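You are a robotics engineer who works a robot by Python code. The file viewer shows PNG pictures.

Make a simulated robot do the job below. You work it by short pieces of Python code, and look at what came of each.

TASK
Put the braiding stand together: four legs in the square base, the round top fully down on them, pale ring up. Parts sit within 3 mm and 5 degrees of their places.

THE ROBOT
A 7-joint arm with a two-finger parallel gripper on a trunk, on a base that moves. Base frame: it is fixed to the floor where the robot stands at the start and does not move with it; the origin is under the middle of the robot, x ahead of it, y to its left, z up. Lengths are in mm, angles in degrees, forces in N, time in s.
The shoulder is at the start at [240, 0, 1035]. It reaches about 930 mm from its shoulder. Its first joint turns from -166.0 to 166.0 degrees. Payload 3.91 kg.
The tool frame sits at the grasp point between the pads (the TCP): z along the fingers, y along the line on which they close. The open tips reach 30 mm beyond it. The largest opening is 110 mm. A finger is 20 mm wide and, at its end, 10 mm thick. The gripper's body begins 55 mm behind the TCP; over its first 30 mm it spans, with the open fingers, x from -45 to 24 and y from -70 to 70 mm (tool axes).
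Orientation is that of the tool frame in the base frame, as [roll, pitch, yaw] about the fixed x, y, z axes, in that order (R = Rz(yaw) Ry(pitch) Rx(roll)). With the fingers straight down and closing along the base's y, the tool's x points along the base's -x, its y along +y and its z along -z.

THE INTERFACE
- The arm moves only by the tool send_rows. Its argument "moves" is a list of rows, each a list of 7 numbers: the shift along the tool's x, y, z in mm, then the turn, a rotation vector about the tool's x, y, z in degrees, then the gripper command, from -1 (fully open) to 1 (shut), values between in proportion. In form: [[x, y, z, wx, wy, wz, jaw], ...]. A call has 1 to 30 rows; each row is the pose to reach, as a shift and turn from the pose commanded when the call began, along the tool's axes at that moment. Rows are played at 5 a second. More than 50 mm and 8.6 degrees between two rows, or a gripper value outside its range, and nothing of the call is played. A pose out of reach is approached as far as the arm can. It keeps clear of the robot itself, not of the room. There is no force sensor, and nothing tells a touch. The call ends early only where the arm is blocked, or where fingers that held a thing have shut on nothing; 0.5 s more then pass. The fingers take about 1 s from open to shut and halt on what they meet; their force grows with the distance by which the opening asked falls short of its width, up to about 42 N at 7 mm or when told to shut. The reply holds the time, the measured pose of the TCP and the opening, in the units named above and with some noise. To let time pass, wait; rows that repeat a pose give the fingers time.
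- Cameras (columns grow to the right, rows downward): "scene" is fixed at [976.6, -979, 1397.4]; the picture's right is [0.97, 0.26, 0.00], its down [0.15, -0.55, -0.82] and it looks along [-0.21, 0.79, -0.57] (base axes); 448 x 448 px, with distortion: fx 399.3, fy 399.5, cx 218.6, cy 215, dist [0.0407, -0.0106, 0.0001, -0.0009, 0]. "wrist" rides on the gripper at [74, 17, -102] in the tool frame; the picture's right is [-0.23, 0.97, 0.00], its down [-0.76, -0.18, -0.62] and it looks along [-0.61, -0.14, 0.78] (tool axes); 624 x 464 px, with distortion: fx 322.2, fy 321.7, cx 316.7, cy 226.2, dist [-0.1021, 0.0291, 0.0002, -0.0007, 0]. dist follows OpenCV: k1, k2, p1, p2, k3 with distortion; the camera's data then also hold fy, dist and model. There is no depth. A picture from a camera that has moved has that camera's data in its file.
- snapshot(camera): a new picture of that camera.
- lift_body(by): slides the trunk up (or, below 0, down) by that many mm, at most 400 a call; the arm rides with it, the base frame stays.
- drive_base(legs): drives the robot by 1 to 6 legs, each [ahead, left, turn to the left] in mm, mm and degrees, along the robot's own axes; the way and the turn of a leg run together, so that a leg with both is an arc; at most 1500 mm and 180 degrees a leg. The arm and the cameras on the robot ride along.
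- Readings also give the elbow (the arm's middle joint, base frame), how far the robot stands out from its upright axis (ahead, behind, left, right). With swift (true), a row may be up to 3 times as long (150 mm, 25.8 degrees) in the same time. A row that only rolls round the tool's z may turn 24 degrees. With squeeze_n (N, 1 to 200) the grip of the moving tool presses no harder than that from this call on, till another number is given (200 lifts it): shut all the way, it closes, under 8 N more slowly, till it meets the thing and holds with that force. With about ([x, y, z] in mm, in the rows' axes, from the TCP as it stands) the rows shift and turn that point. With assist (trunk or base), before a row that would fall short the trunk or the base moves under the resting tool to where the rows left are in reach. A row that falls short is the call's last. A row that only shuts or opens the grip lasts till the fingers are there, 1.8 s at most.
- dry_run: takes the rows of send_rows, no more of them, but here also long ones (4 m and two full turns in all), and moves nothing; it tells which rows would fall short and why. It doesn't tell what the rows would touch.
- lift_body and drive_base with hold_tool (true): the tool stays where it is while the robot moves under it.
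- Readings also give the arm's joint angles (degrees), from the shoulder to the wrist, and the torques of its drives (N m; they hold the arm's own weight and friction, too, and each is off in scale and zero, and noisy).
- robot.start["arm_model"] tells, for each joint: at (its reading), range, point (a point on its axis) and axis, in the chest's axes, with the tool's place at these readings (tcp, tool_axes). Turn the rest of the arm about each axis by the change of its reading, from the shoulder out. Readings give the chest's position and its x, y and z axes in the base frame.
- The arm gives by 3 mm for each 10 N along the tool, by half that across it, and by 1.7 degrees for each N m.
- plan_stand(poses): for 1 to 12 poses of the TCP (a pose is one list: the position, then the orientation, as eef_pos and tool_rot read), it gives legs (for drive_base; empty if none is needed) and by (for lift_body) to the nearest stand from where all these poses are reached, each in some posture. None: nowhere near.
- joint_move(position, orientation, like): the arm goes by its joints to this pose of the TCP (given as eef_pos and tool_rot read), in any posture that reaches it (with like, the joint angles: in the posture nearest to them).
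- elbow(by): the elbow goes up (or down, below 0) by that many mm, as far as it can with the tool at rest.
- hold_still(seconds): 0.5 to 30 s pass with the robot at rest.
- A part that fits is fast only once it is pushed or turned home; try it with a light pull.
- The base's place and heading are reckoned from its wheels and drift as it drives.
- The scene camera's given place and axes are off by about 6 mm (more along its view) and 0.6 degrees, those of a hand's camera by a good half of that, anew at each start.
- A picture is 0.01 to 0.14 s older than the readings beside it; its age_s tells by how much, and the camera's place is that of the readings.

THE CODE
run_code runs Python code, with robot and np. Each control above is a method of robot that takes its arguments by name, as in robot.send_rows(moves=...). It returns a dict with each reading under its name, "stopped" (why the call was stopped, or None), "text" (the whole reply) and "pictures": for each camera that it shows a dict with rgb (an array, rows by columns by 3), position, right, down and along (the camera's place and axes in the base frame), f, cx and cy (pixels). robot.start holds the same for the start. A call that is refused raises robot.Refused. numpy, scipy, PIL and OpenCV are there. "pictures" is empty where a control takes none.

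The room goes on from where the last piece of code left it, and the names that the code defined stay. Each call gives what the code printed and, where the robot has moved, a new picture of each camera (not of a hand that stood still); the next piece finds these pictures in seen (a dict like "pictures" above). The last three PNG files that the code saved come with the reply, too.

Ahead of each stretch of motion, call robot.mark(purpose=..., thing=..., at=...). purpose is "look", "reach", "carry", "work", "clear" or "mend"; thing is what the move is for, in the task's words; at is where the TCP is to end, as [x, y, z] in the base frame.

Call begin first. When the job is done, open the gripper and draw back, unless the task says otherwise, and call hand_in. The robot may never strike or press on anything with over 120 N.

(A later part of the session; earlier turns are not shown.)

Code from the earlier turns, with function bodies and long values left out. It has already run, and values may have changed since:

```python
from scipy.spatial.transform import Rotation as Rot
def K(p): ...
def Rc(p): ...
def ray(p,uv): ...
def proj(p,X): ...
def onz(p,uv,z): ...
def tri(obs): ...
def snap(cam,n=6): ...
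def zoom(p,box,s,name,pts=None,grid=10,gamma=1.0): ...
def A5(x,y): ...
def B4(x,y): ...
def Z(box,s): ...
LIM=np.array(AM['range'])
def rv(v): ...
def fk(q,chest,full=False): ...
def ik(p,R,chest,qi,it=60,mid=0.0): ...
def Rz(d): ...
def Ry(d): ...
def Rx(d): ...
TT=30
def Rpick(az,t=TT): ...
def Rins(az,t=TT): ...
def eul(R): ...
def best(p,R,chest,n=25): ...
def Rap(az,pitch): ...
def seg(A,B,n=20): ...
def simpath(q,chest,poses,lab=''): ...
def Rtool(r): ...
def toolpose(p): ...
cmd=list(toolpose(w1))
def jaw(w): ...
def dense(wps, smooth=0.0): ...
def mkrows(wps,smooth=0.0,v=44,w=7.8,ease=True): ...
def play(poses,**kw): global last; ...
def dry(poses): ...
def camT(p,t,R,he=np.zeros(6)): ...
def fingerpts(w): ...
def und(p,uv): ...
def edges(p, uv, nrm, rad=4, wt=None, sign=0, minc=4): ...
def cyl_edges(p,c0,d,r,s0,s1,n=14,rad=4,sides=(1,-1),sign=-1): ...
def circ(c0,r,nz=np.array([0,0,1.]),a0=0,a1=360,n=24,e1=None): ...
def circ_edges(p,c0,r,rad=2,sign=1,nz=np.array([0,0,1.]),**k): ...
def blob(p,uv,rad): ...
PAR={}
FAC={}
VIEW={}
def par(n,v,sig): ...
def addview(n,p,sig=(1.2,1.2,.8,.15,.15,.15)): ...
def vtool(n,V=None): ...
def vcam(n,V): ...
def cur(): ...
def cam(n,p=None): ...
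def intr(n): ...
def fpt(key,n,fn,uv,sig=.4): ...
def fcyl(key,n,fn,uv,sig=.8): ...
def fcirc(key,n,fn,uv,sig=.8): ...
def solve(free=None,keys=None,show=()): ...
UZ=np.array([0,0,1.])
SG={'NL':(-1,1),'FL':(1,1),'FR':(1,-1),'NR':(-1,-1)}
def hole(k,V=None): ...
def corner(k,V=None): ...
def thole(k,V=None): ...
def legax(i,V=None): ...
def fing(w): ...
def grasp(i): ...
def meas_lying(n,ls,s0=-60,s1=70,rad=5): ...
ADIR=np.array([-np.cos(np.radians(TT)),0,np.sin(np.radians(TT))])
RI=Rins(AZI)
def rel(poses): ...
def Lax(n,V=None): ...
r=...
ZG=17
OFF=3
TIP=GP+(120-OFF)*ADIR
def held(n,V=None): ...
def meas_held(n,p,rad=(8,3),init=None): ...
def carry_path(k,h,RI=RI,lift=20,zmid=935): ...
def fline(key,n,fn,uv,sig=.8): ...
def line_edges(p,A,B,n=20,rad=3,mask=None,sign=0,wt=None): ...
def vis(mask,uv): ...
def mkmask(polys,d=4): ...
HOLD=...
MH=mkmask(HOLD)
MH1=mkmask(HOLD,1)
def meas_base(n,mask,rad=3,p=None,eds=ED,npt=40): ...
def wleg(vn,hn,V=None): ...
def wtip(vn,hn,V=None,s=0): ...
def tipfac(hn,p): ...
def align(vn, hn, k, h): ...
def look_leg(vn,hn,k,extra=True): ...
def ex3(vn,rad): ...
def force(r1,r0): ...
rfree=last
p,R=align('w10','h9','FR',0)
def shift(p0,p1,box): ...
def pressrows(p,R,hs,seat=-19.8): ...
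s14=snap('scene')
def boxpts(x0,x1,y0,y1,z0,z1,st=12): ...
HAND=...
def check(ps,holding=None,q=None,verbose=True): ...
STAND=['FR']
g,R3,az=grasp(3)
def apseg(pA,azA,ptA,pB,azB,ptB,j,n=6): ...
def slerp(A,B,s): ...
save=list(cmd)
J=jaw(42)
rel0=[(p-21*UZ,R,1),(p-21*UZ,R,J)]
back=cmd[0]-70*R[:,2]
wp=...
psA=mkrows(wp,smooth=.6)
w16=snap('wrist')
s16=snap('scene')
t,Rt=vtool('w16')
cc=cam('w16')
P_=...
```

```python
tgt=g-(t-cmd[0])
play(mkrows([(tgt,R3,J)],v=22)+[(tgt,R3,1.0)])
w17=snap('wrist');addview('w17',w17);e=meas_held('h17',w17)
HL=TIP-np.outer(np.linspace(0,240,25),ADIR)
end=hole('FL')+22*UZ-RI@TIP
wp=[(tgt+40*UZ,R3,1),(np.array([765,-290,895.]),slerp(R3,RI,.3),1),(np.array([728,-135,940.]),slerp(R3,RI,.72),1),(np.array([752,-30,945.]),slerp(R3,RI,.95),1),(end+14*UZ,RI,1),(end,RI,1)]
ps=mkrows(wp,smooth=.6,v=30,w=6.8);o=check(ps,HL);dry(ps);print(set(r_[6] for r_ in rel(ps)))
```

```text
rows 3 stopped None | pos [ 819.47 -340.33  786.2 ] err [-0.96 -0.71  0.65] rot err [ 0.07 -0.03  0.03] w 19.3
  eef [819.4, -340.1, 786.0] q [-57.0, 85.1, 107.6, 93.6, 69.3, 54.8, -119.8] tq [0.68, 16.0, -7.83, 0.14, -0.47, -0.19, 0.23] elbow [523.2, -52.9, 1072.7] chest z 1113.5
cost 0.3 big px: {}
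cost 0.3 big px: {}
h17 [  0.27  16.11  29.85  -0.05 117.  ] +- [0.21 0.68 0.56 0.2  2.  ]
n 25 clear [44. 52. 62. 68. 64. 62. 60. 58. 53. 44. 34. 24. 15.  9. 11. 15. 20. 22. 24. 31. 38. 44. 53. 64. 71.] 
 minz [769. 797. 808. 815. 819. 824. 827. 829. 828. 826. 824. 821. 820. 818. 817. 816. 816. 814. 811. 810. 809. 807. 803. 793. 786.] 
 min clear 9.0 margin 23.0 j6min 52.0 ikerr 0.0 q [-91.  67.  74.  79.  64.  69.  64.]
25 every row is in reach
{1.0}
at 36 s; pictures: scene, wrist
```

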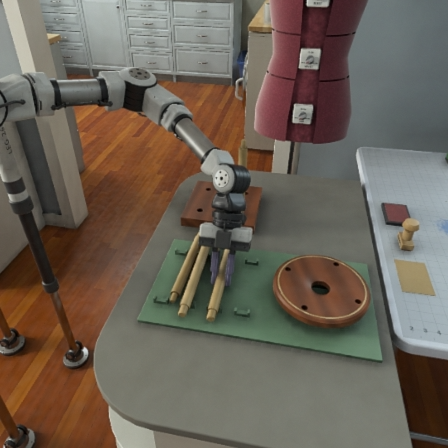

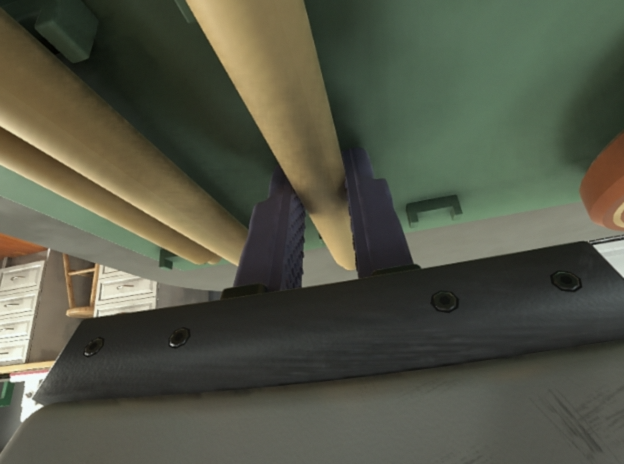

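```python
wp=[(tgt+40*UZ,R3,1),(np.array([755,-290,895.]),slerp(R3,RI,.3),1),(np.array([700,-150,940.]),slerp(R3,RI,.72),1),(np.array([728,-30,945.]),slerp(R3,RI,.95),1),(end+14*UZ,RI,1),(end,RI,1)]
ps=mkrows(wp,smooth=.6,v=30,w=6.5);o=check(ps,HL)
assert o[:,0].min()>28 and robot.dry_run(moves=rel(ps))['text'].startswith('every')
robot.mark(purpose='carry',thing='third leg',at=list(map(float,hole('FL')-20*UZ-RI@TIP)))
r=play(ps)
def exL(vn,rad):
    cc=cam(vn)
    for n in LY:
        e=cyl_edges(cc,*Lax(n),-50,60,rad=rad);e=e[vis(MH,e)];fcyl(vn+n,vn,lambda V,n=n:Lax(n,V),e,1.2)
    for k in SG:
        u=proj(cc,thole(k))
        if vis(mkmask(HOLD,12),u)[0] and u[0,1]>12: fpt(vn+'t'+k,vn,lambda V,k=k:thole(k,V),blob(VIEW[vn][0],u[0],7),.4)
LY=['L1','L2']
if not r['stopped']:
    wq=snap('wrist');e=meas_held('h18',wq,(4,2),PAR['h17']['v']);tipfac('h18',wq);solve(['h18'],[k for k in FAC if k.startswith('h18')],show=['h18'])
    look_leg('w18','h18','FL',exL)
```

```text
n 27 clear [44. 52. 62. 69. 66. 64. 63. 63. 61. 53. 45. 37. 31. 27. 26. 30. 39. 46. 48. 48. 50. 56. 61. 60. 60. 66. 71.] 
 minz [769. 796. 807. 814. 818. 822. 826. 829. 829. 827. 825. 823. 821. 819. 818. 817. 816. 816. 814. 812. 810. 809. 808. 806. 802. 793. 786.] 
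 min clear 26.0 margin 19.0 j6min 51.0 ikerr 0.0 q [-91.  67.  75.  79.  63.  69.  65.]
Traceback (most recent call last):
  File "code32", line 4, in <module>
    assert o[:,0].min()>28 and robot.dry_run(moves=rel(ps))['text'].startswith('every')
           ^^^^^^^^^^^^^^^^^^^^^^^^^^^^^^^^^^^^^^^^^^^^^^^^^^^^^^^^^^^^^^^^^^^^^^^^^^^^
AssertionError
at 36 s; pictures: none, as the robot has not moved
```

```python
wp=[(tgt+40*UZ,R3,1),(np.array([742,-295,895.]),slerp(R3,RI,.3),1),(np.array([690,-160,940.]),slerp(R3,RI,.72),1),(np.array([728,-30,945.]),slerp(R3,RI,.95),1),(end+14*UZ,RI,1),(end,RI,1)]
ps=mkrows(wp,smooth=.6,v=30,w=6.5);o=check(ps,HL)
assert o[:,0].min()>28 and robot.dry_run(moves=rel(ps))['text'].startswith('every')
robot.mark(purpose='carry',thing='third leg',at=list(map(float,hole('FL')-20*UZ-RI@TIP)))
r=play(ps)
def exL(vn,rad):
    cc=cam(vn)
    for n in LY:
        e=cyl_edges(cc,*Lax(n),-50,60,rad=rad);e=e[vis(MH,e)];fcyl(vn+n,vn,lambda V,n=n:Lax(n,V),e,1.2)
    for k in SG:
        u=proj(cc,thole(k))
        if vis(mkmask(HOLD,12),u)[0] and u[0,1]>12: fpt(vn+'t'+k,vn,lambda V,k=k:thole(k,V),blob(VIEW[vn][0],u[0],7),.4)
LY=['L1','L2']
if not r['stopped']:
    wq=snap('wrist');e=meas_held('h18',wq,(4,2),PAR['h17']['v']);tipfac('h18',wq);solve(['h18'],[k for k in FAC if k.startswith('h18')],show=['h18'])
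    look_leg('w18','h18','FL',exL)
```

```text
n 27 clear [45. 53. 64. 72. 70. 70. 72. 73. 68. 60. 53. 47. 42. 39. 39. 43. 50. 57. 57. 54. 53. 57. 61. 60. 60. 66. 71.] 
 minz [769. 796. 807. 814. 819. 822. 826. 829. 829. 827. 825. 823. 821. 819. 818. 817. 816. 816. 814. 812. 810. 809. 808. 806. 802. 793. 786.] 
 min clear 38.0 margin 16.0 j6min 50.0 ikerr 0.0 q [-91.  67.  75.  79.  63.  68.  65.]
rows 27 stopped None | pos [792.8   21.12 923.82] err [0.97 0.38 1.62] rot err [-0.17  0.38  0.24] w 19.3
  eef [791.8, 20.5, 921.9] q [-92.1, 70.1, 78.9, 79.2, 59.0, 65.8, 65.6] tq [0.08, 18.17, -8.54, 2.53, -0.85, -0.49, 0.14] elbow [321.2, 5.3, 996.7] chest z 1114.6
cost 1.3 big px: {}
cost 1.3 big px: {}
h18 [  0.23  16.64  29.8   -0.05 117.  ] +- [0.21 0.69 0.57 0.21 2.  ]
cost 1.8 big px: {}
  h18 [  0.21  16.69  29.84  -0.08 116.66] +- [0.09 0.27 0.19 0.09 1.88]
cost 45.5 big px: {'w18FRNR': 0.93, 'w18sleg': 0.91}
cost 40.1 big px: {'w18sleg': 0.99}
tip-hole [-0.92  0.71 23.53] lean deg [-0.48  0.06] v [-0.56  0.16 -0.52  0.07  0.03  0.02]
at 42 s; pictures: scene, wrist, a.png, b.png
```

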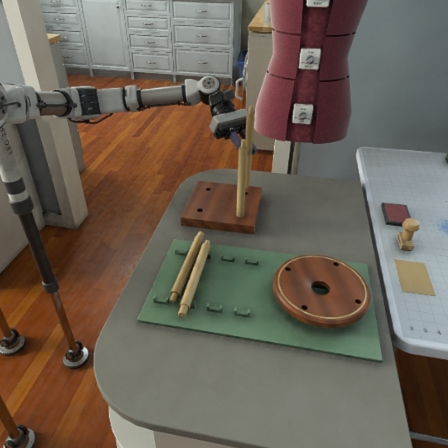

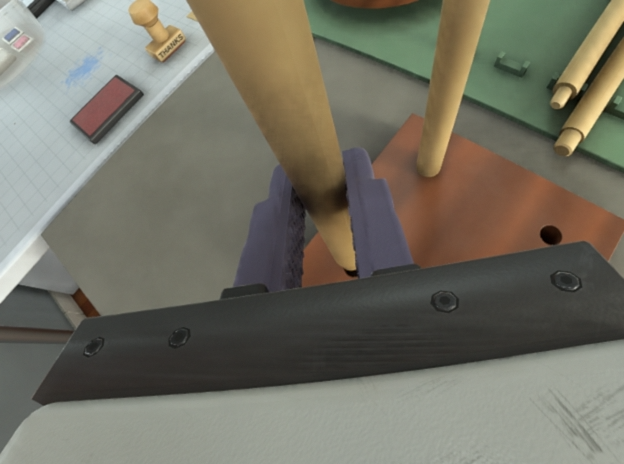

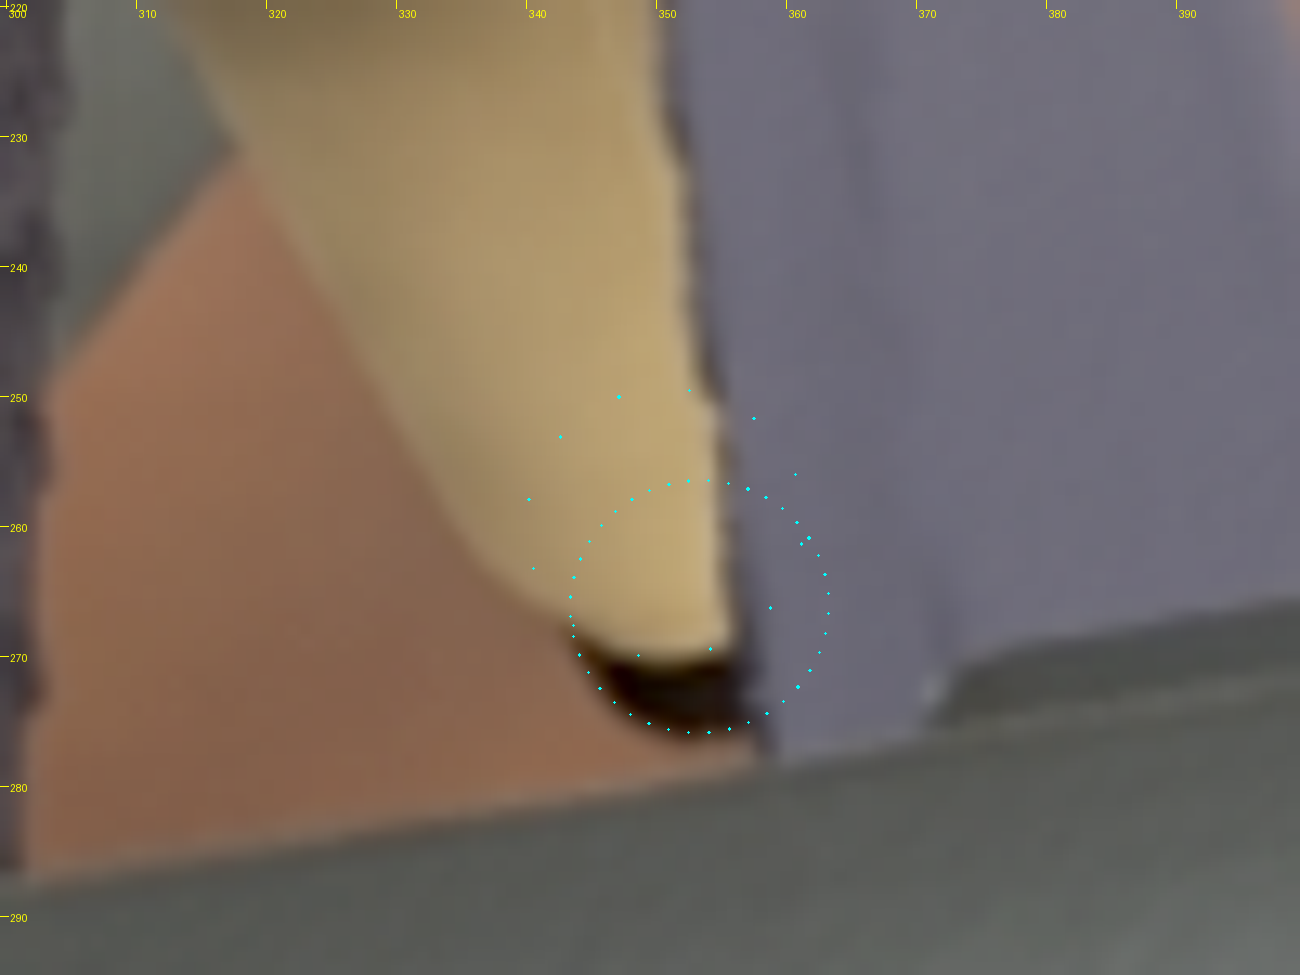

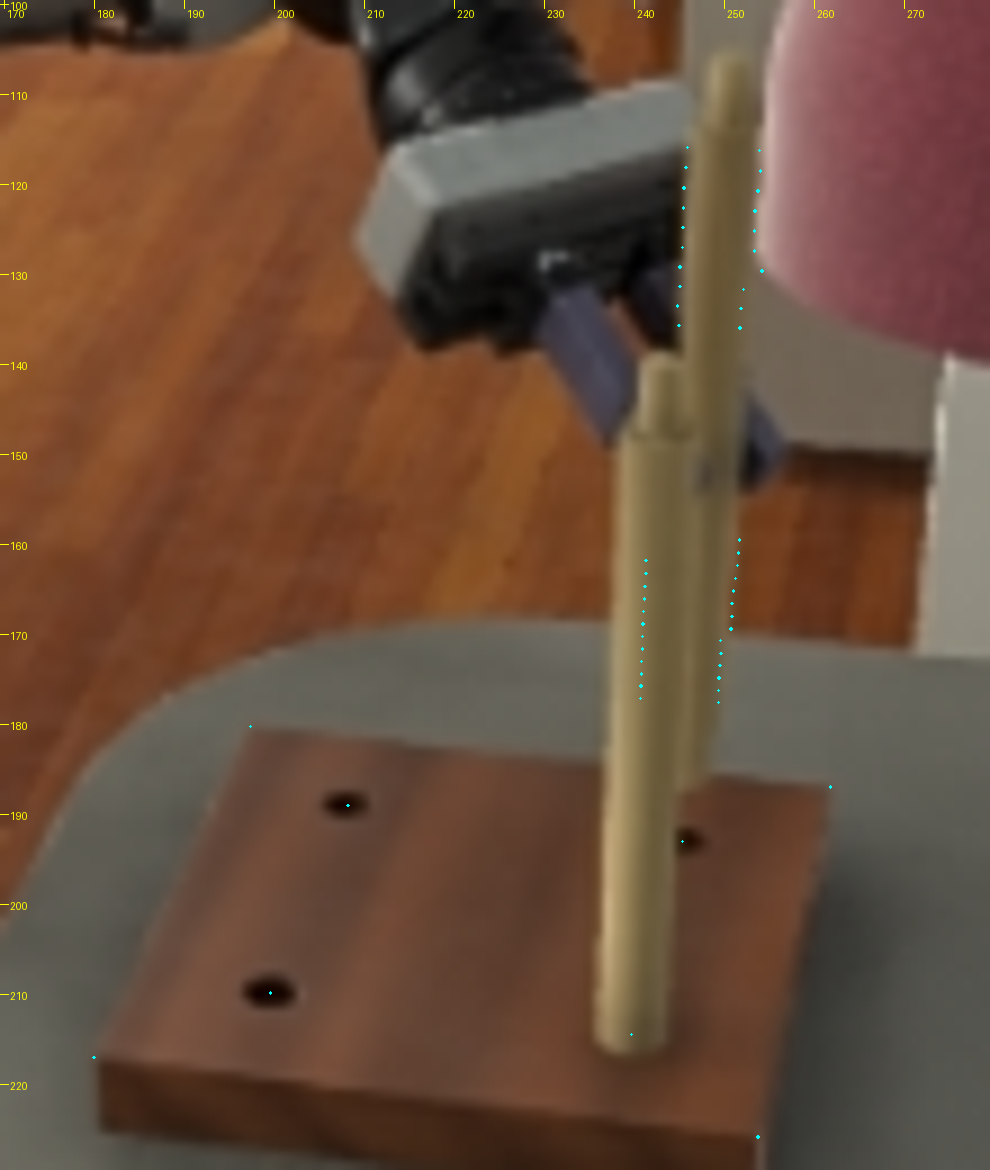

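```python
FAC.pop('w18sleg')
def holefac(vn,ks,mask=MH1):
    cc=cam(vn)
    for k in ks:
        e=circ_edges(cc,hole(k),8.1,2.5,1,n=48);e=e[vis(mask,e)]
        if len(e)>20:e=e[::2]
        fcirc(vn+'H'+k,vn,lambda V,k=k:(hole(k,V),UZ,V['base'][6]),e,.6)
holefac('w18',['FL','NR']);holefac('w10',['FR'])
solve(show=['base','he','vw18'])
p,R=align('w18','h18','FL',0);rfree=last
robot.mark(purpose='work',thing='third leg into the square base',at=list(map(float,p-20*UZ)))
play(pressrows(p,R,(14,6,1.5,-2,-7,-13,-18,-22,-25)));print('F on hand',force(last,rfree))
look_leg('w19','h18','FL',exL);FAC.pop('w19sleg');e=meas_held('h19',w19,(4,2),PAR['h18']['v'])
```

```text
cost 93.5 big px: {'f80': 0.69, 'scm1': 0.73, 'scleg1': 0.59, 'w0leg2': 0.59, 'w1leg2': 0.61, 'w3NR': 0.59, 'scNRNL': 0.59, 'w18NRNL': 0.53}
  base [750.31 -48.12 775.26   3.83 112.22  99.74   8.19] +- [0.51 0.52 0.57 0.11 0.3  0.26 0.09]
  he [-2.91 -3.2   2.64  0.02 -0.08  0.  ] +- [0.45 0.22 0.69 0.08 0.07 0.07]
  vw18 [-0.19  0.36 -0.38  0.    0.1   0.03] +- [0.58 0.65 0.57 0.12 0.12 0.08]
tip-hole [-0.44  0.29 22.87] lean deg [-0.72  0.04]
rows 9 stopped None | pos [791.42  20.97 878.52] err [0.71 0.43 4.32] rot err [-0.5  -0.36  0.36] w 19.3
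  eef [791.5, 19.9, 879.7] q [-92.2, 66.1, 80.5, 77.4, 60.4, 64.6, 70.2] tq [0.04, 14.83, -3.69, -0.28, 0.95, 0.38, 0.26] elbow [320.3, -2.1, 973.2] chest z 1114.1
F on hand [ 0.96 -0.4  10.71]
cost 45.4 big px: {'w19FLFR': 0.48, 'w19FRNR': 1.14, 'w19L2': 0.48, 'w19sleg': 0.75}
cost 41.3 big px: {'w19FLFR': 0.46, 'w19sleg': 0.91}
tip-hole [ -0.75   0.11 -20.1 ] lean deg [0.54 0.07] v [-1.91  0.21  1.72 -0.04 -0.22  0.14]
cost 2.9 big px: {}
cost 2.9 big px: {}
h19 [  0.12  17.03  29.51   0.05 116.79] +- [0.23 0.73 0.63 0.23 2.  ]
at 45 s; pictures: scene, wrist, a.png, b.png
```

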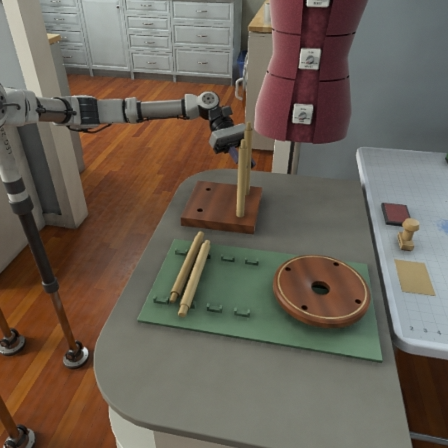

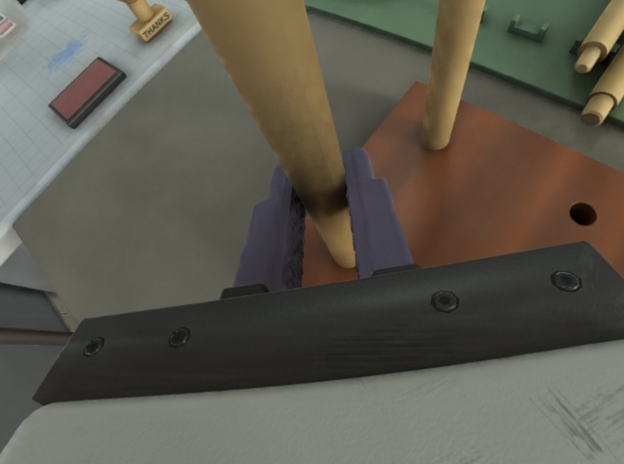

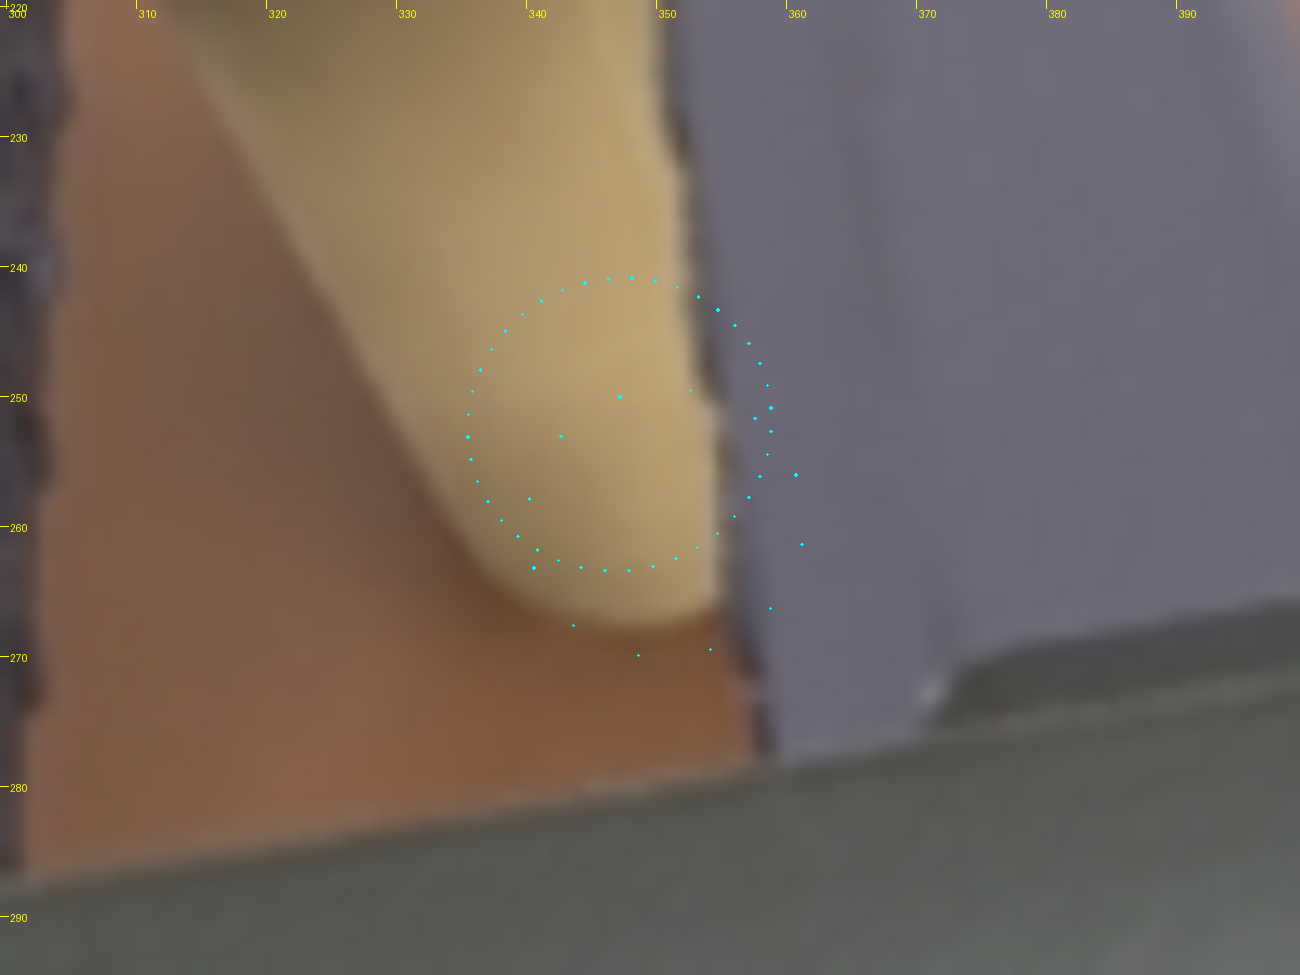

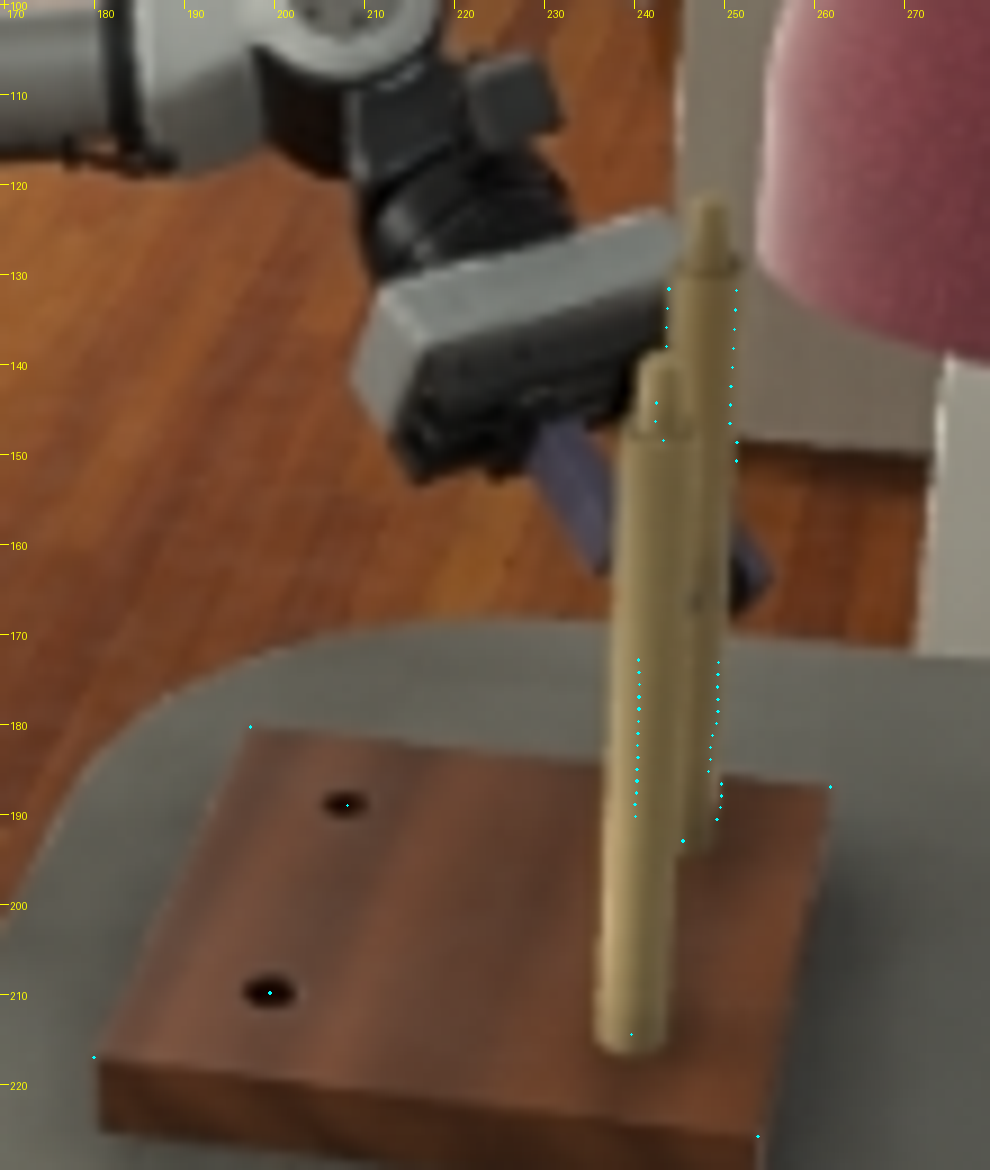

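```python
STAND=['FR','FL']
def graspL(n,sg,t=TT,zg=ZG,off=OFF):
    c0,d,_=Lax(n);az=PAR[n]['v'][3]+(0 if sg>0 else 180);R=Rpick(az,t);return c0+sg*off*d-zg*R[:,2],R,az
g,R2,az=graspL('L2',-1)
save=list(cmd);cmd[:]=[p-20.8*UZ,R,J];J2=jaw(36)
wp=[(cmd[0]-70*R[:,2],R,J),(np.array([700,-10,925.]),slerp(R,R2,.06),J),(np.array([690,-150,925.]),slerp(R,R2,.28),J2),(np.array([720,-285,905.]),slerp(R,R2,.68),J2),(g-65*R2[:,2],R2,J2),(g-38*R2[:,2],R2,J2)]
psA=mkrows(wp,smooth=.6);psA=[(x[0],x[1],J if i<6 else J2) for i,x in enumerate(psA)];o=check(psA)
cmd[:]=save;rel0=[(p-20.8*UZ,R,1),(p-20.8*UZ,R,J)]
assert o[4:,0].min()>22 and robot.dry_run(moves=rel(rel0+psA))['text'].startswith('every')
robot.mark(purpose='clear',thing='third leg',at=list(map(float,p-20.8*UZ)))
play(rel0);assert last['width']>38
robot.mark(purpose='reach',thing='second leg',at=list(map(float,g)))
play(psA)
w20=snap('wrist');addview('w20',w20);s20=snap('scene')
for rad in(9,3):
    cc=cam('w20');e2=cyl_edges(cc,*Lax('L2'),-55,70,rad=rad);fcyl('w20L2','w20',lambda V:Lax('L2',V),e2);solve(['vw20'],['w20L2'],show=['vw20'])
cc=cam('w20');e1=cyl_edges(cc,*Lax('L1'),-50,40,rad=5)
zoom(w20,(100,0,460,300),5,'a.png',list(e1)+list(e2),grid=20,gamma=.6)
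```

```text
n 23 clear [ 9. 26. 31. 49. 71. 72. 73. 82. 87. 78. 72. 69. 70. 75. 81. 82. 75. 67. 61. 57. 54. 58. 59.] 
 minz [865. 886. 894. 894. 891. 888. 886. 883. 879. 875. 872. 869. 867. 865. 863. 858. 849. 841. 833. 825. 818. 803. 789.] 
 min clear 9.0 margin 16.0 j6min 45.0 ikerr 0.0 q [ -69.   80.  100.  107.   79.   64. -127.]
rows 2 stopped None | pos [790.83  20.44 880.17] err [ 0.12 -0.1   1.78] rot err [-0.04  0.2   0.06] w 42.6
  eef [790.2, 19.9, 878.6] q [-92.2, 66.0, 80.4, 77.3, 60.4, 64.8, 70.4] tq [0.18, 17.74, -8.23, 3.03, -0.84, -0.35, 0.19] elbow [321.2, -3.6, 971.4] chest z 1113.5
rows 23 stopped None | pos [ 761.91 -323.1   819.33] err [ 0.53  0.86 -0.16] rot err [-0.38  0.06 -0.14] w 36.3
  eef [762.3, -324.7, 819.1] q [-66.6, 88.9, 106.8, 107.2, 70.3, 54.8, -123.8] tq [0.71, 15.01, -7.86, -0.23, -0.36, -0.42, 0.17] elbow [471.7, -19.7, 1097.7] chest z 1113.7
cost 1.1 big px: {}
  vw20 [-0.63 -0.04  0.15  0.03  0.01  0.15] +- [0.18 1.2  0.49 0.15 0.15 0.09]
cost 1.1 big px: {}
  vw20 [-0.63 -0.04  0.14  0.03  0.01  0.14] +- [0.17 1.2  0.49 0.15 0.15 0.09]
at 50 s; pictures: scene, wrist, a.png
```

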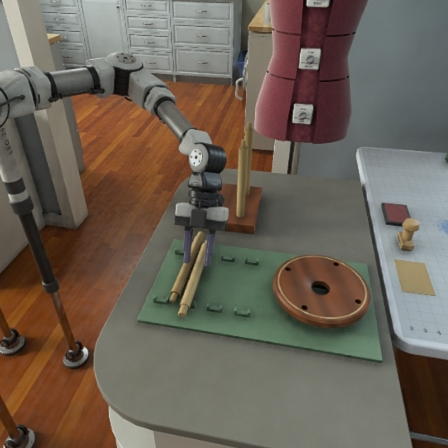

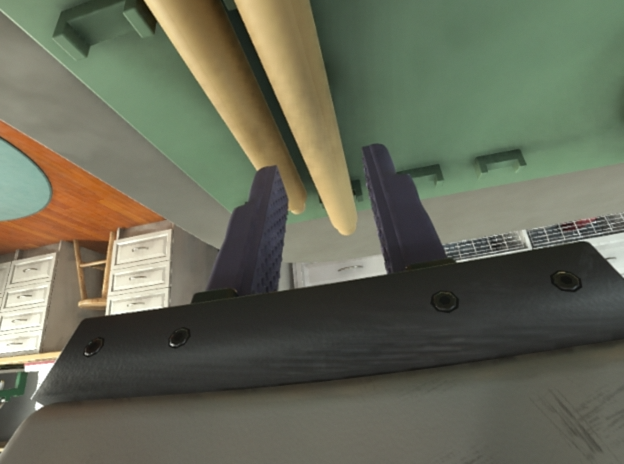

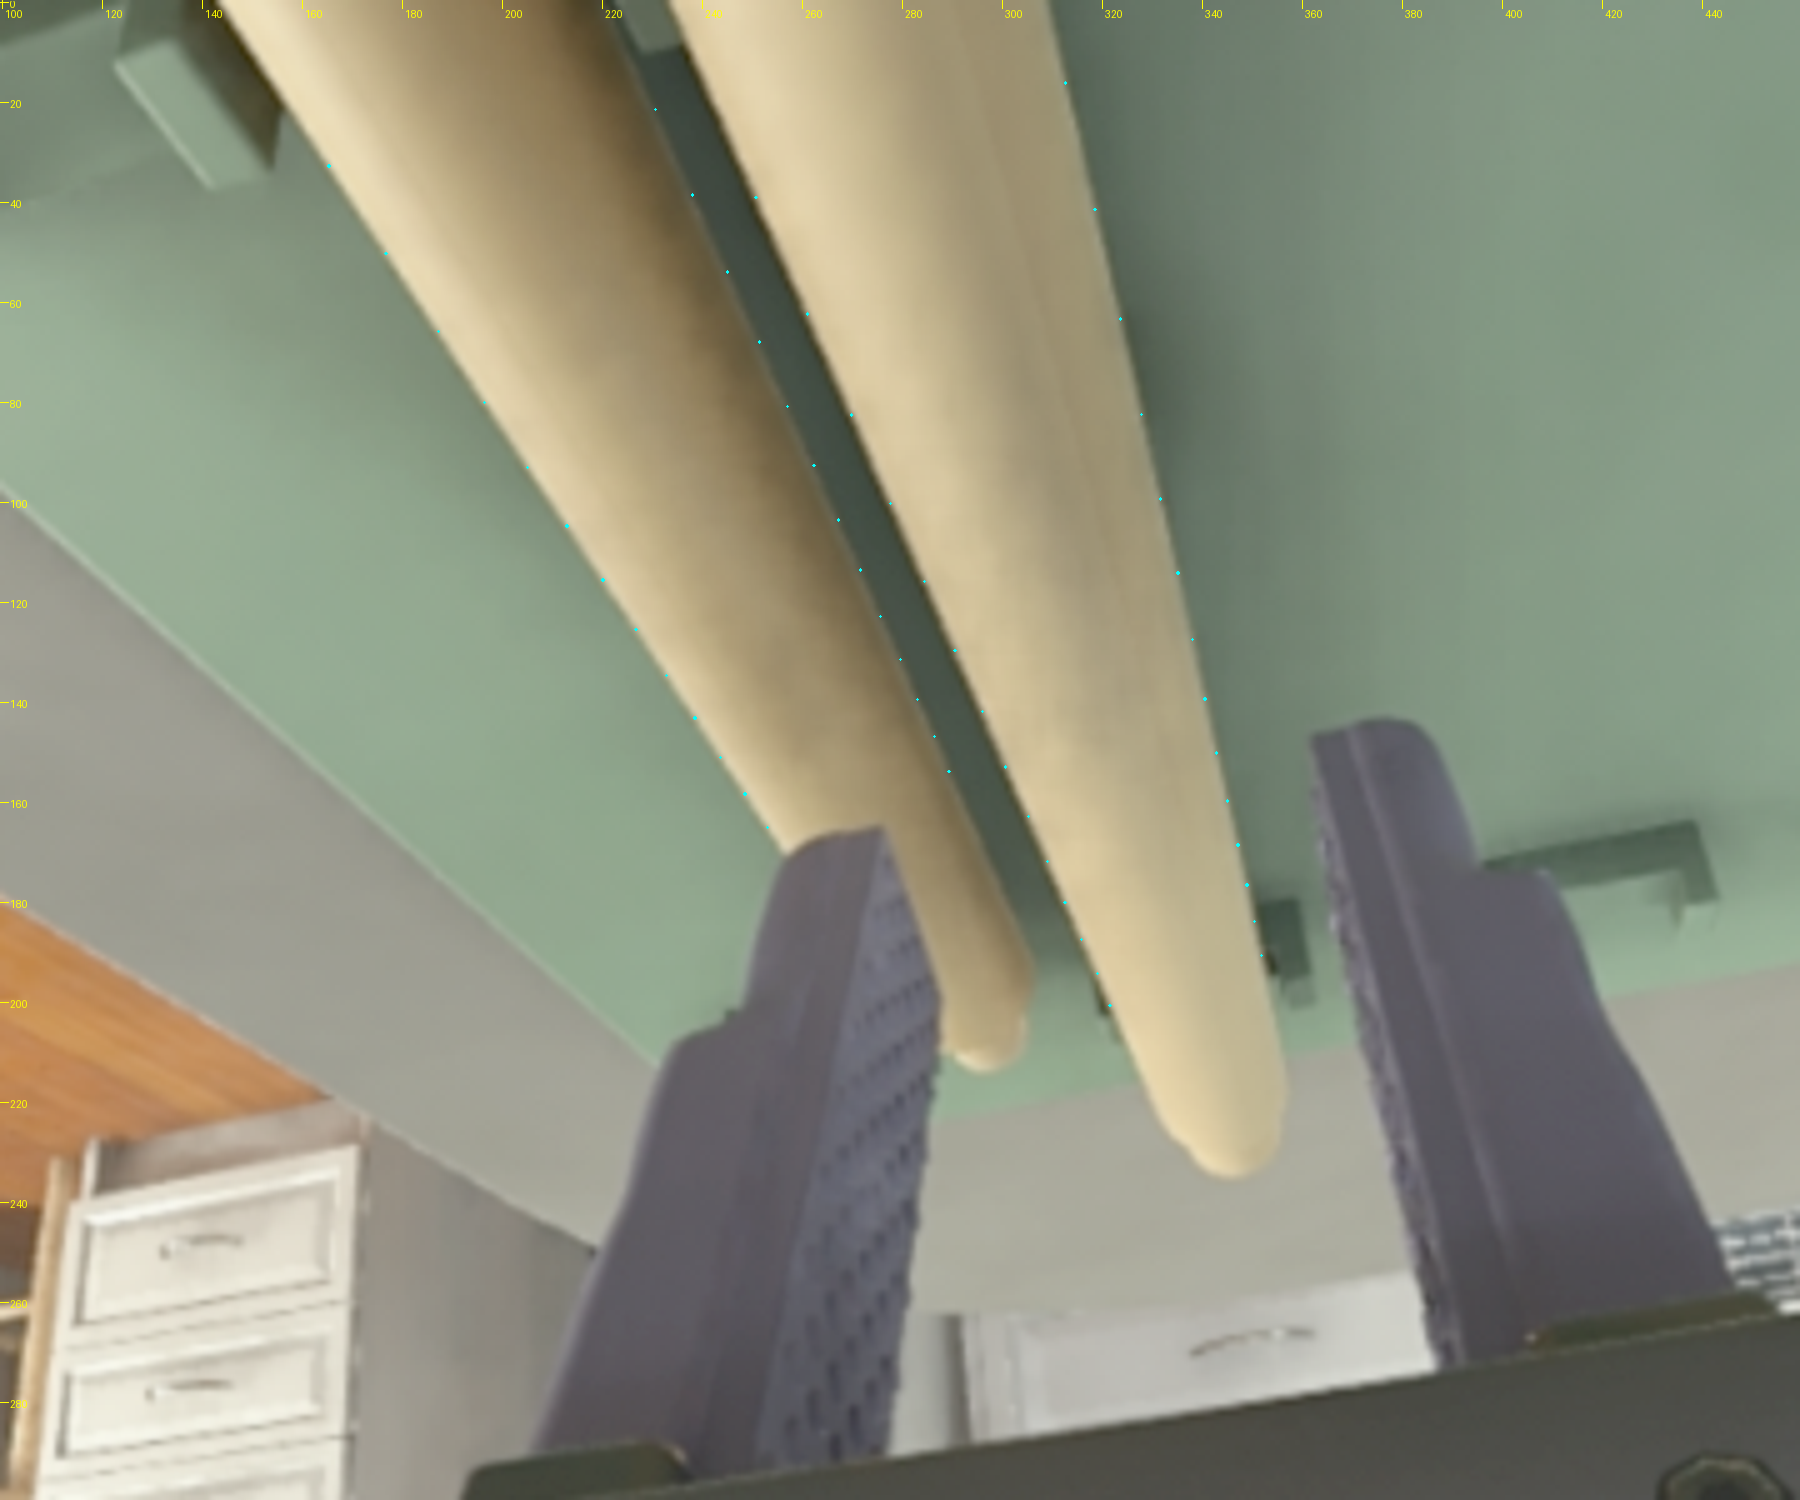

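```python
fcyl('w20L1','w20',lambda V:Lax('L1',V),e1)
FAC['L1mat']=(lambda V,C:(V['L1'][2:3]-V['legz'][1]-V['matz'])/.2,0)
solve(show=['L1','L2','legz','matz','vw20','he'])
g,R2,az=graspL('L2',-1,off=6)
c1,d1,_=Lax('L1');c2,d2,_=Lax('L2')
for s in(10,0,-10,-20,-40):
    X=c2+s*d2;Y=c1+d1*((X-c1)@d1);print(s,X-Y)
t,Rt=vtool('w20');print('true-cmd',t-cmd[0],np.degrees(Rot.from_matrix(Rt@cmd[1].T).as_rotvec()),R2[:,1])
ct=cam('tool',w20);a20=Z((100,0),5)
for q in[(884,826),(783,858),(760,920),(743,1005),(1310,735),(1428,730),(1455,790),(1478,860),(1548,872)]:
    o,d=ray(ct,a20(*q));print(o+d*(10-o[0])/d[0])
```

```text
cost 103.1 big px: {'f80': 0.69, 'scm1': 0.9, 'scleg1': 0.59, 'w0leg2': 0.59, 'w1leg2': 0.61, 'w3NR': 0.61, 'scNRNL': 0.59, 'w18NRNL': 0.54}
  L1 [ 731.94 -313.46  763.79   92.08    0.06] +- [0.44 0.86 0.58 0.15 0.28]
  L2 [ 762.98 -348.18  771.81   93.61    0.  ] +- [0.42 0.91 0.43 0.14 0.1 ]
  legz [771.72  10.6 ] +- [0.48 0.03]
  matz [753.16] +- [0.59]
  vw20 [-0.54 -0.07  0.11  0.03  0.01  0.08] +- [0.47 1.19 0.51 0.15 0.15 0.12]
  he [-2.94 -3.28  2.51  0.06 -0.06  0.  ] +- [0.44 0.22 0.65 0.08 0.07 0.07]
10 [29.47  1.08  7.99]
0 [29.74  1.09  7.98]
-10 [30.01  1.1   7.97]
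-20 [30.27  1.11  7.96]
-40 [30.81  1.13  7.94]
true-cmd [-0.02  0.79 -0.05] [-0.36  0.07 -0.06] [1.   0.06 0.  ]
[ 10.   -18.66  28.58]
[ 10.   -27.81  26.62]
[ 10.   -28.16  16.12]
[ 10.   -27.33   3.14]
[10.   19.31 28.75]
[10.   28.84 25.18]
[10.   29.02 14.  ]
[10.   28.65  2.96]
[10.   32.92 -0.46]
at 50 s; pictures: none, as the robot has not moved
```

```python
off=t-cmd[0];ey=R2[:,1];J3=jaw(24.5)
R2c=rv(np.radians([.3,0,0]))@R2
g0=g-off-0.3*ey
def lat(w,clear): return (w/2-10.5-clear)*ey
p1=g0-30*R2[:,2]+lat(24.5,.8)
play([(cmd[0]*.5+p1*.5,R2c,J3),(p1,R2c,J3)])
wd=last['width'];assert 22.5<wd<28
play([(g0-s*R2[:,2]+lat(wd,.8),R2c,J3) for s in(24,19)]);rfree=last
w21=snap('wrist');addview('w21',w21)
def relleg(vn,n,s0,s1,nm):
    # a lying leg as this view sees it, in the tool's frame
    par(nm,PAR[n]['v'],np.array([4,.01,1.5,2,.3]))
    for rad in(7,3):
        e=cyl_edges(cam(vn),*Lax(nm),s0,s1,rad=rad,n=18);fcyl(nm,vn,lambda V:Lax(nm,V),e);solve([nm],[nm])
    c0,d,_=Lax(nm);t,R=vtool(vn);c0=R.T@(c0-t);d=R.T@d;print(n,'in tool',c0-d*c0[0]/d[0],d);FAC.pop(nm);PAR.pop(nm);return list(e)
P_=relleg('w21','L2',15,80,'tmp')+relleg('w21','L1',-10,45,'tmp')
zoom(w21,(150,0,460,300),5,'a.png',P_,grid=20,gamma=.6)
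```

```text
rows 2 stopped None | pos [ 762.57 -331.55  812.6 ] err [ 0.03 -0.08  0.04] rot err [-0.07  0.12 -0.09] w 24.4
  eef [762.3, -333.1, 812.4] q [-65.6, 88.6, 107.1, 107.2, 71.5, 54.4, -125.2] tq [0.33, 14.74, -8.32, 0.01, -0.31, -0.45, 0.13] elbow [479.3, -23.5, 1091.9] chest z 1112.0
rows 2 stopped None | pos [ 762.81 -338.39  801.83] err [-0.03 -1.43 -1.21] rot err [-0.13  0.2  -0.14] w 24.4
  eef [763.2, -337.7, 802.6] q [-64.7, 88.0, 108.1, 106.9, 72.5, 53.4, -125.7] tq [0.03, 14.71, -8.45, 0.11, -0.33, -0.45, 0.2] elbow [485.8, -26.1, 1087.2] chest z 1112.0
cost 0.4 big px: {}
cost 0.3 big px: {}
L2 in tool [ 0.   -0.49 35.62] [ 0.87  0.   -0.5 ]
cost 0.3 big px: {}
cost 0.3 big px: {}
L1 in tool [ -0.   -30.45  44.62] [ 0.87  0.03 -0.5 ]
at 53 s; pictures: scene, wrist, a.png
```

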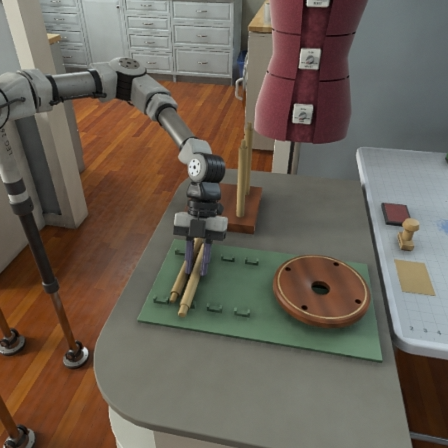

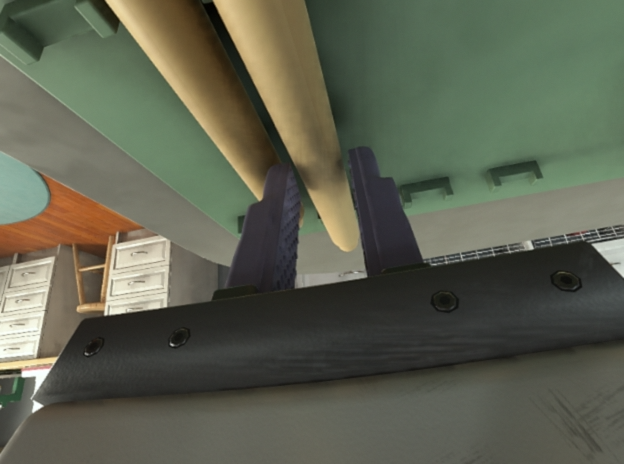

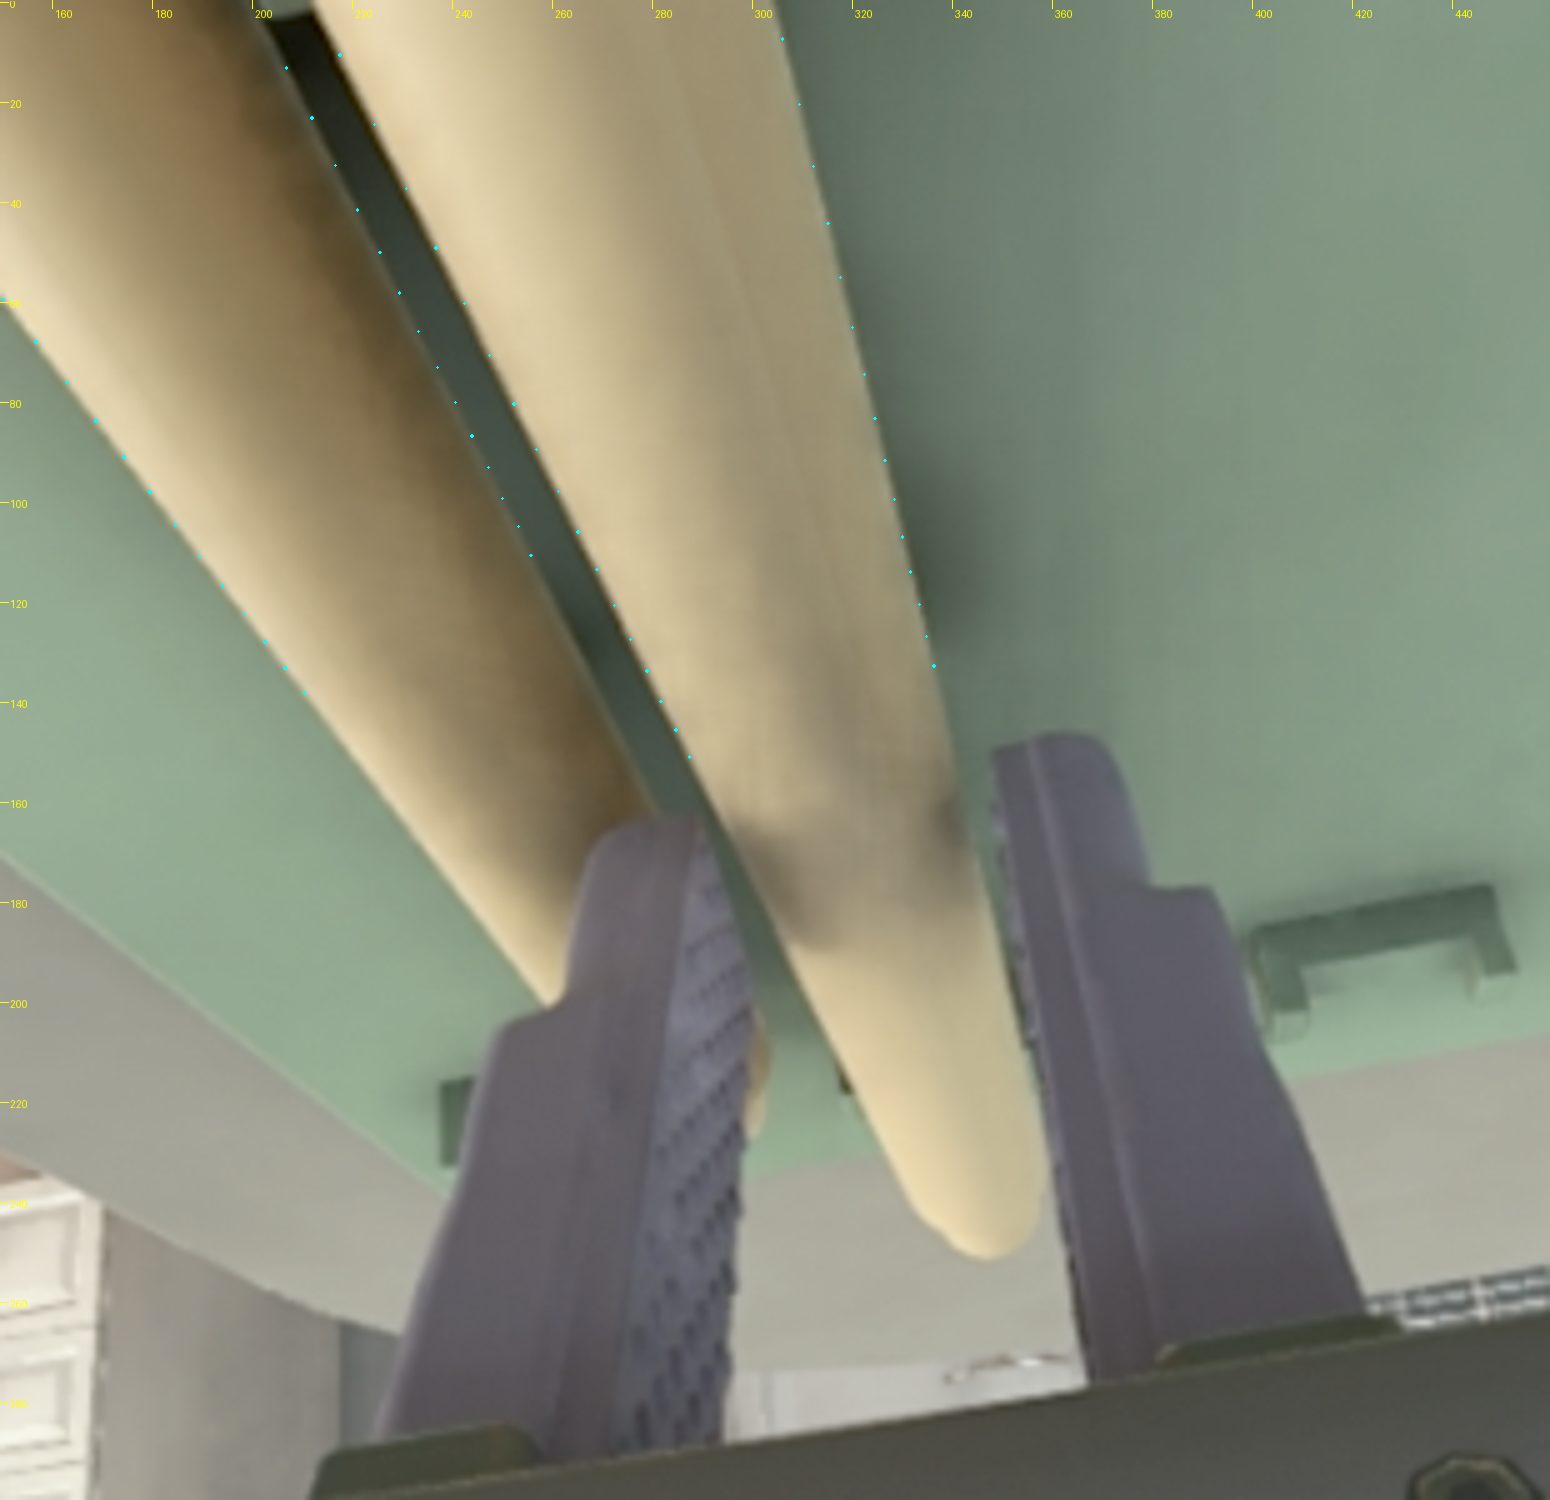

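```python
b0=cmd[0].copy();ez=R2[:,2]
r=play([(b0+a_*ey+b_*ez,R2c,J3) for a_,b_ in[(1.4,.8),(2.5,2.5),(2.6,7),(2.6,13),(2.1,18.4)]]);F=force(last,rfree);print(F)
if abs(F[2])<4 and last['eef_pos'][2]-cmd[0][2]<2:
    play([(cmd[0],R2c,1.0)]);print(force(last,rfree))
w22=snap('wrist');addview('w22',w22);e=meas_held('h22',w22,init=[0,17,30,0,114])
zoom(w22,(150,0,460,300),5,'a.png',e,grid=20,gamma=.6)
```

```text
rows 5 stopped None | pos [ 765.42 -347.03  787.51] err [-0.1  -1.02  0.41] rot err [-0.16  0.27 -0.11] w 24.4
  eef [765.3, -346.4, 785.9] q [-63.0, 86.8, 109.5, 105.7, 73.7, 52.0, -126.2] tq [0.23, 15.21, -8.62, -0.01, -0.29, -0.39, 0.14] elbow [490.9, -31.5, 1081.4] chest z 1112.0
[ 0.09 -0.48 -0.55]
rows 1 stopped None | pos [ 765.38 -347.03  787.62] err [-0.13 -1.02  0.52] rot err [-0.17  0.27 -0.12] w 19.5
  eef [765.2, -346.4, 786.0] q [-63.0, 86.8, 109.5, 105.7, 73.7, 52.0, -126.2] tq [0.11, 14.83, -8.27, 0.15, -0.35, -0.38, 0.25] elbow [490.9, -31.5, 1081.4] chest z 1112.0
[ 0.31 -0.09  0.05]
cost 0.4 big px: {}
cost 0.3 big px: {}
h22 [  0.19  17.55  29.67   0.28 114.  ] +- [0.23 0.73 0.64 0.23 2.  ]
at 55 s; pictures: scene, wrist, a.png
```

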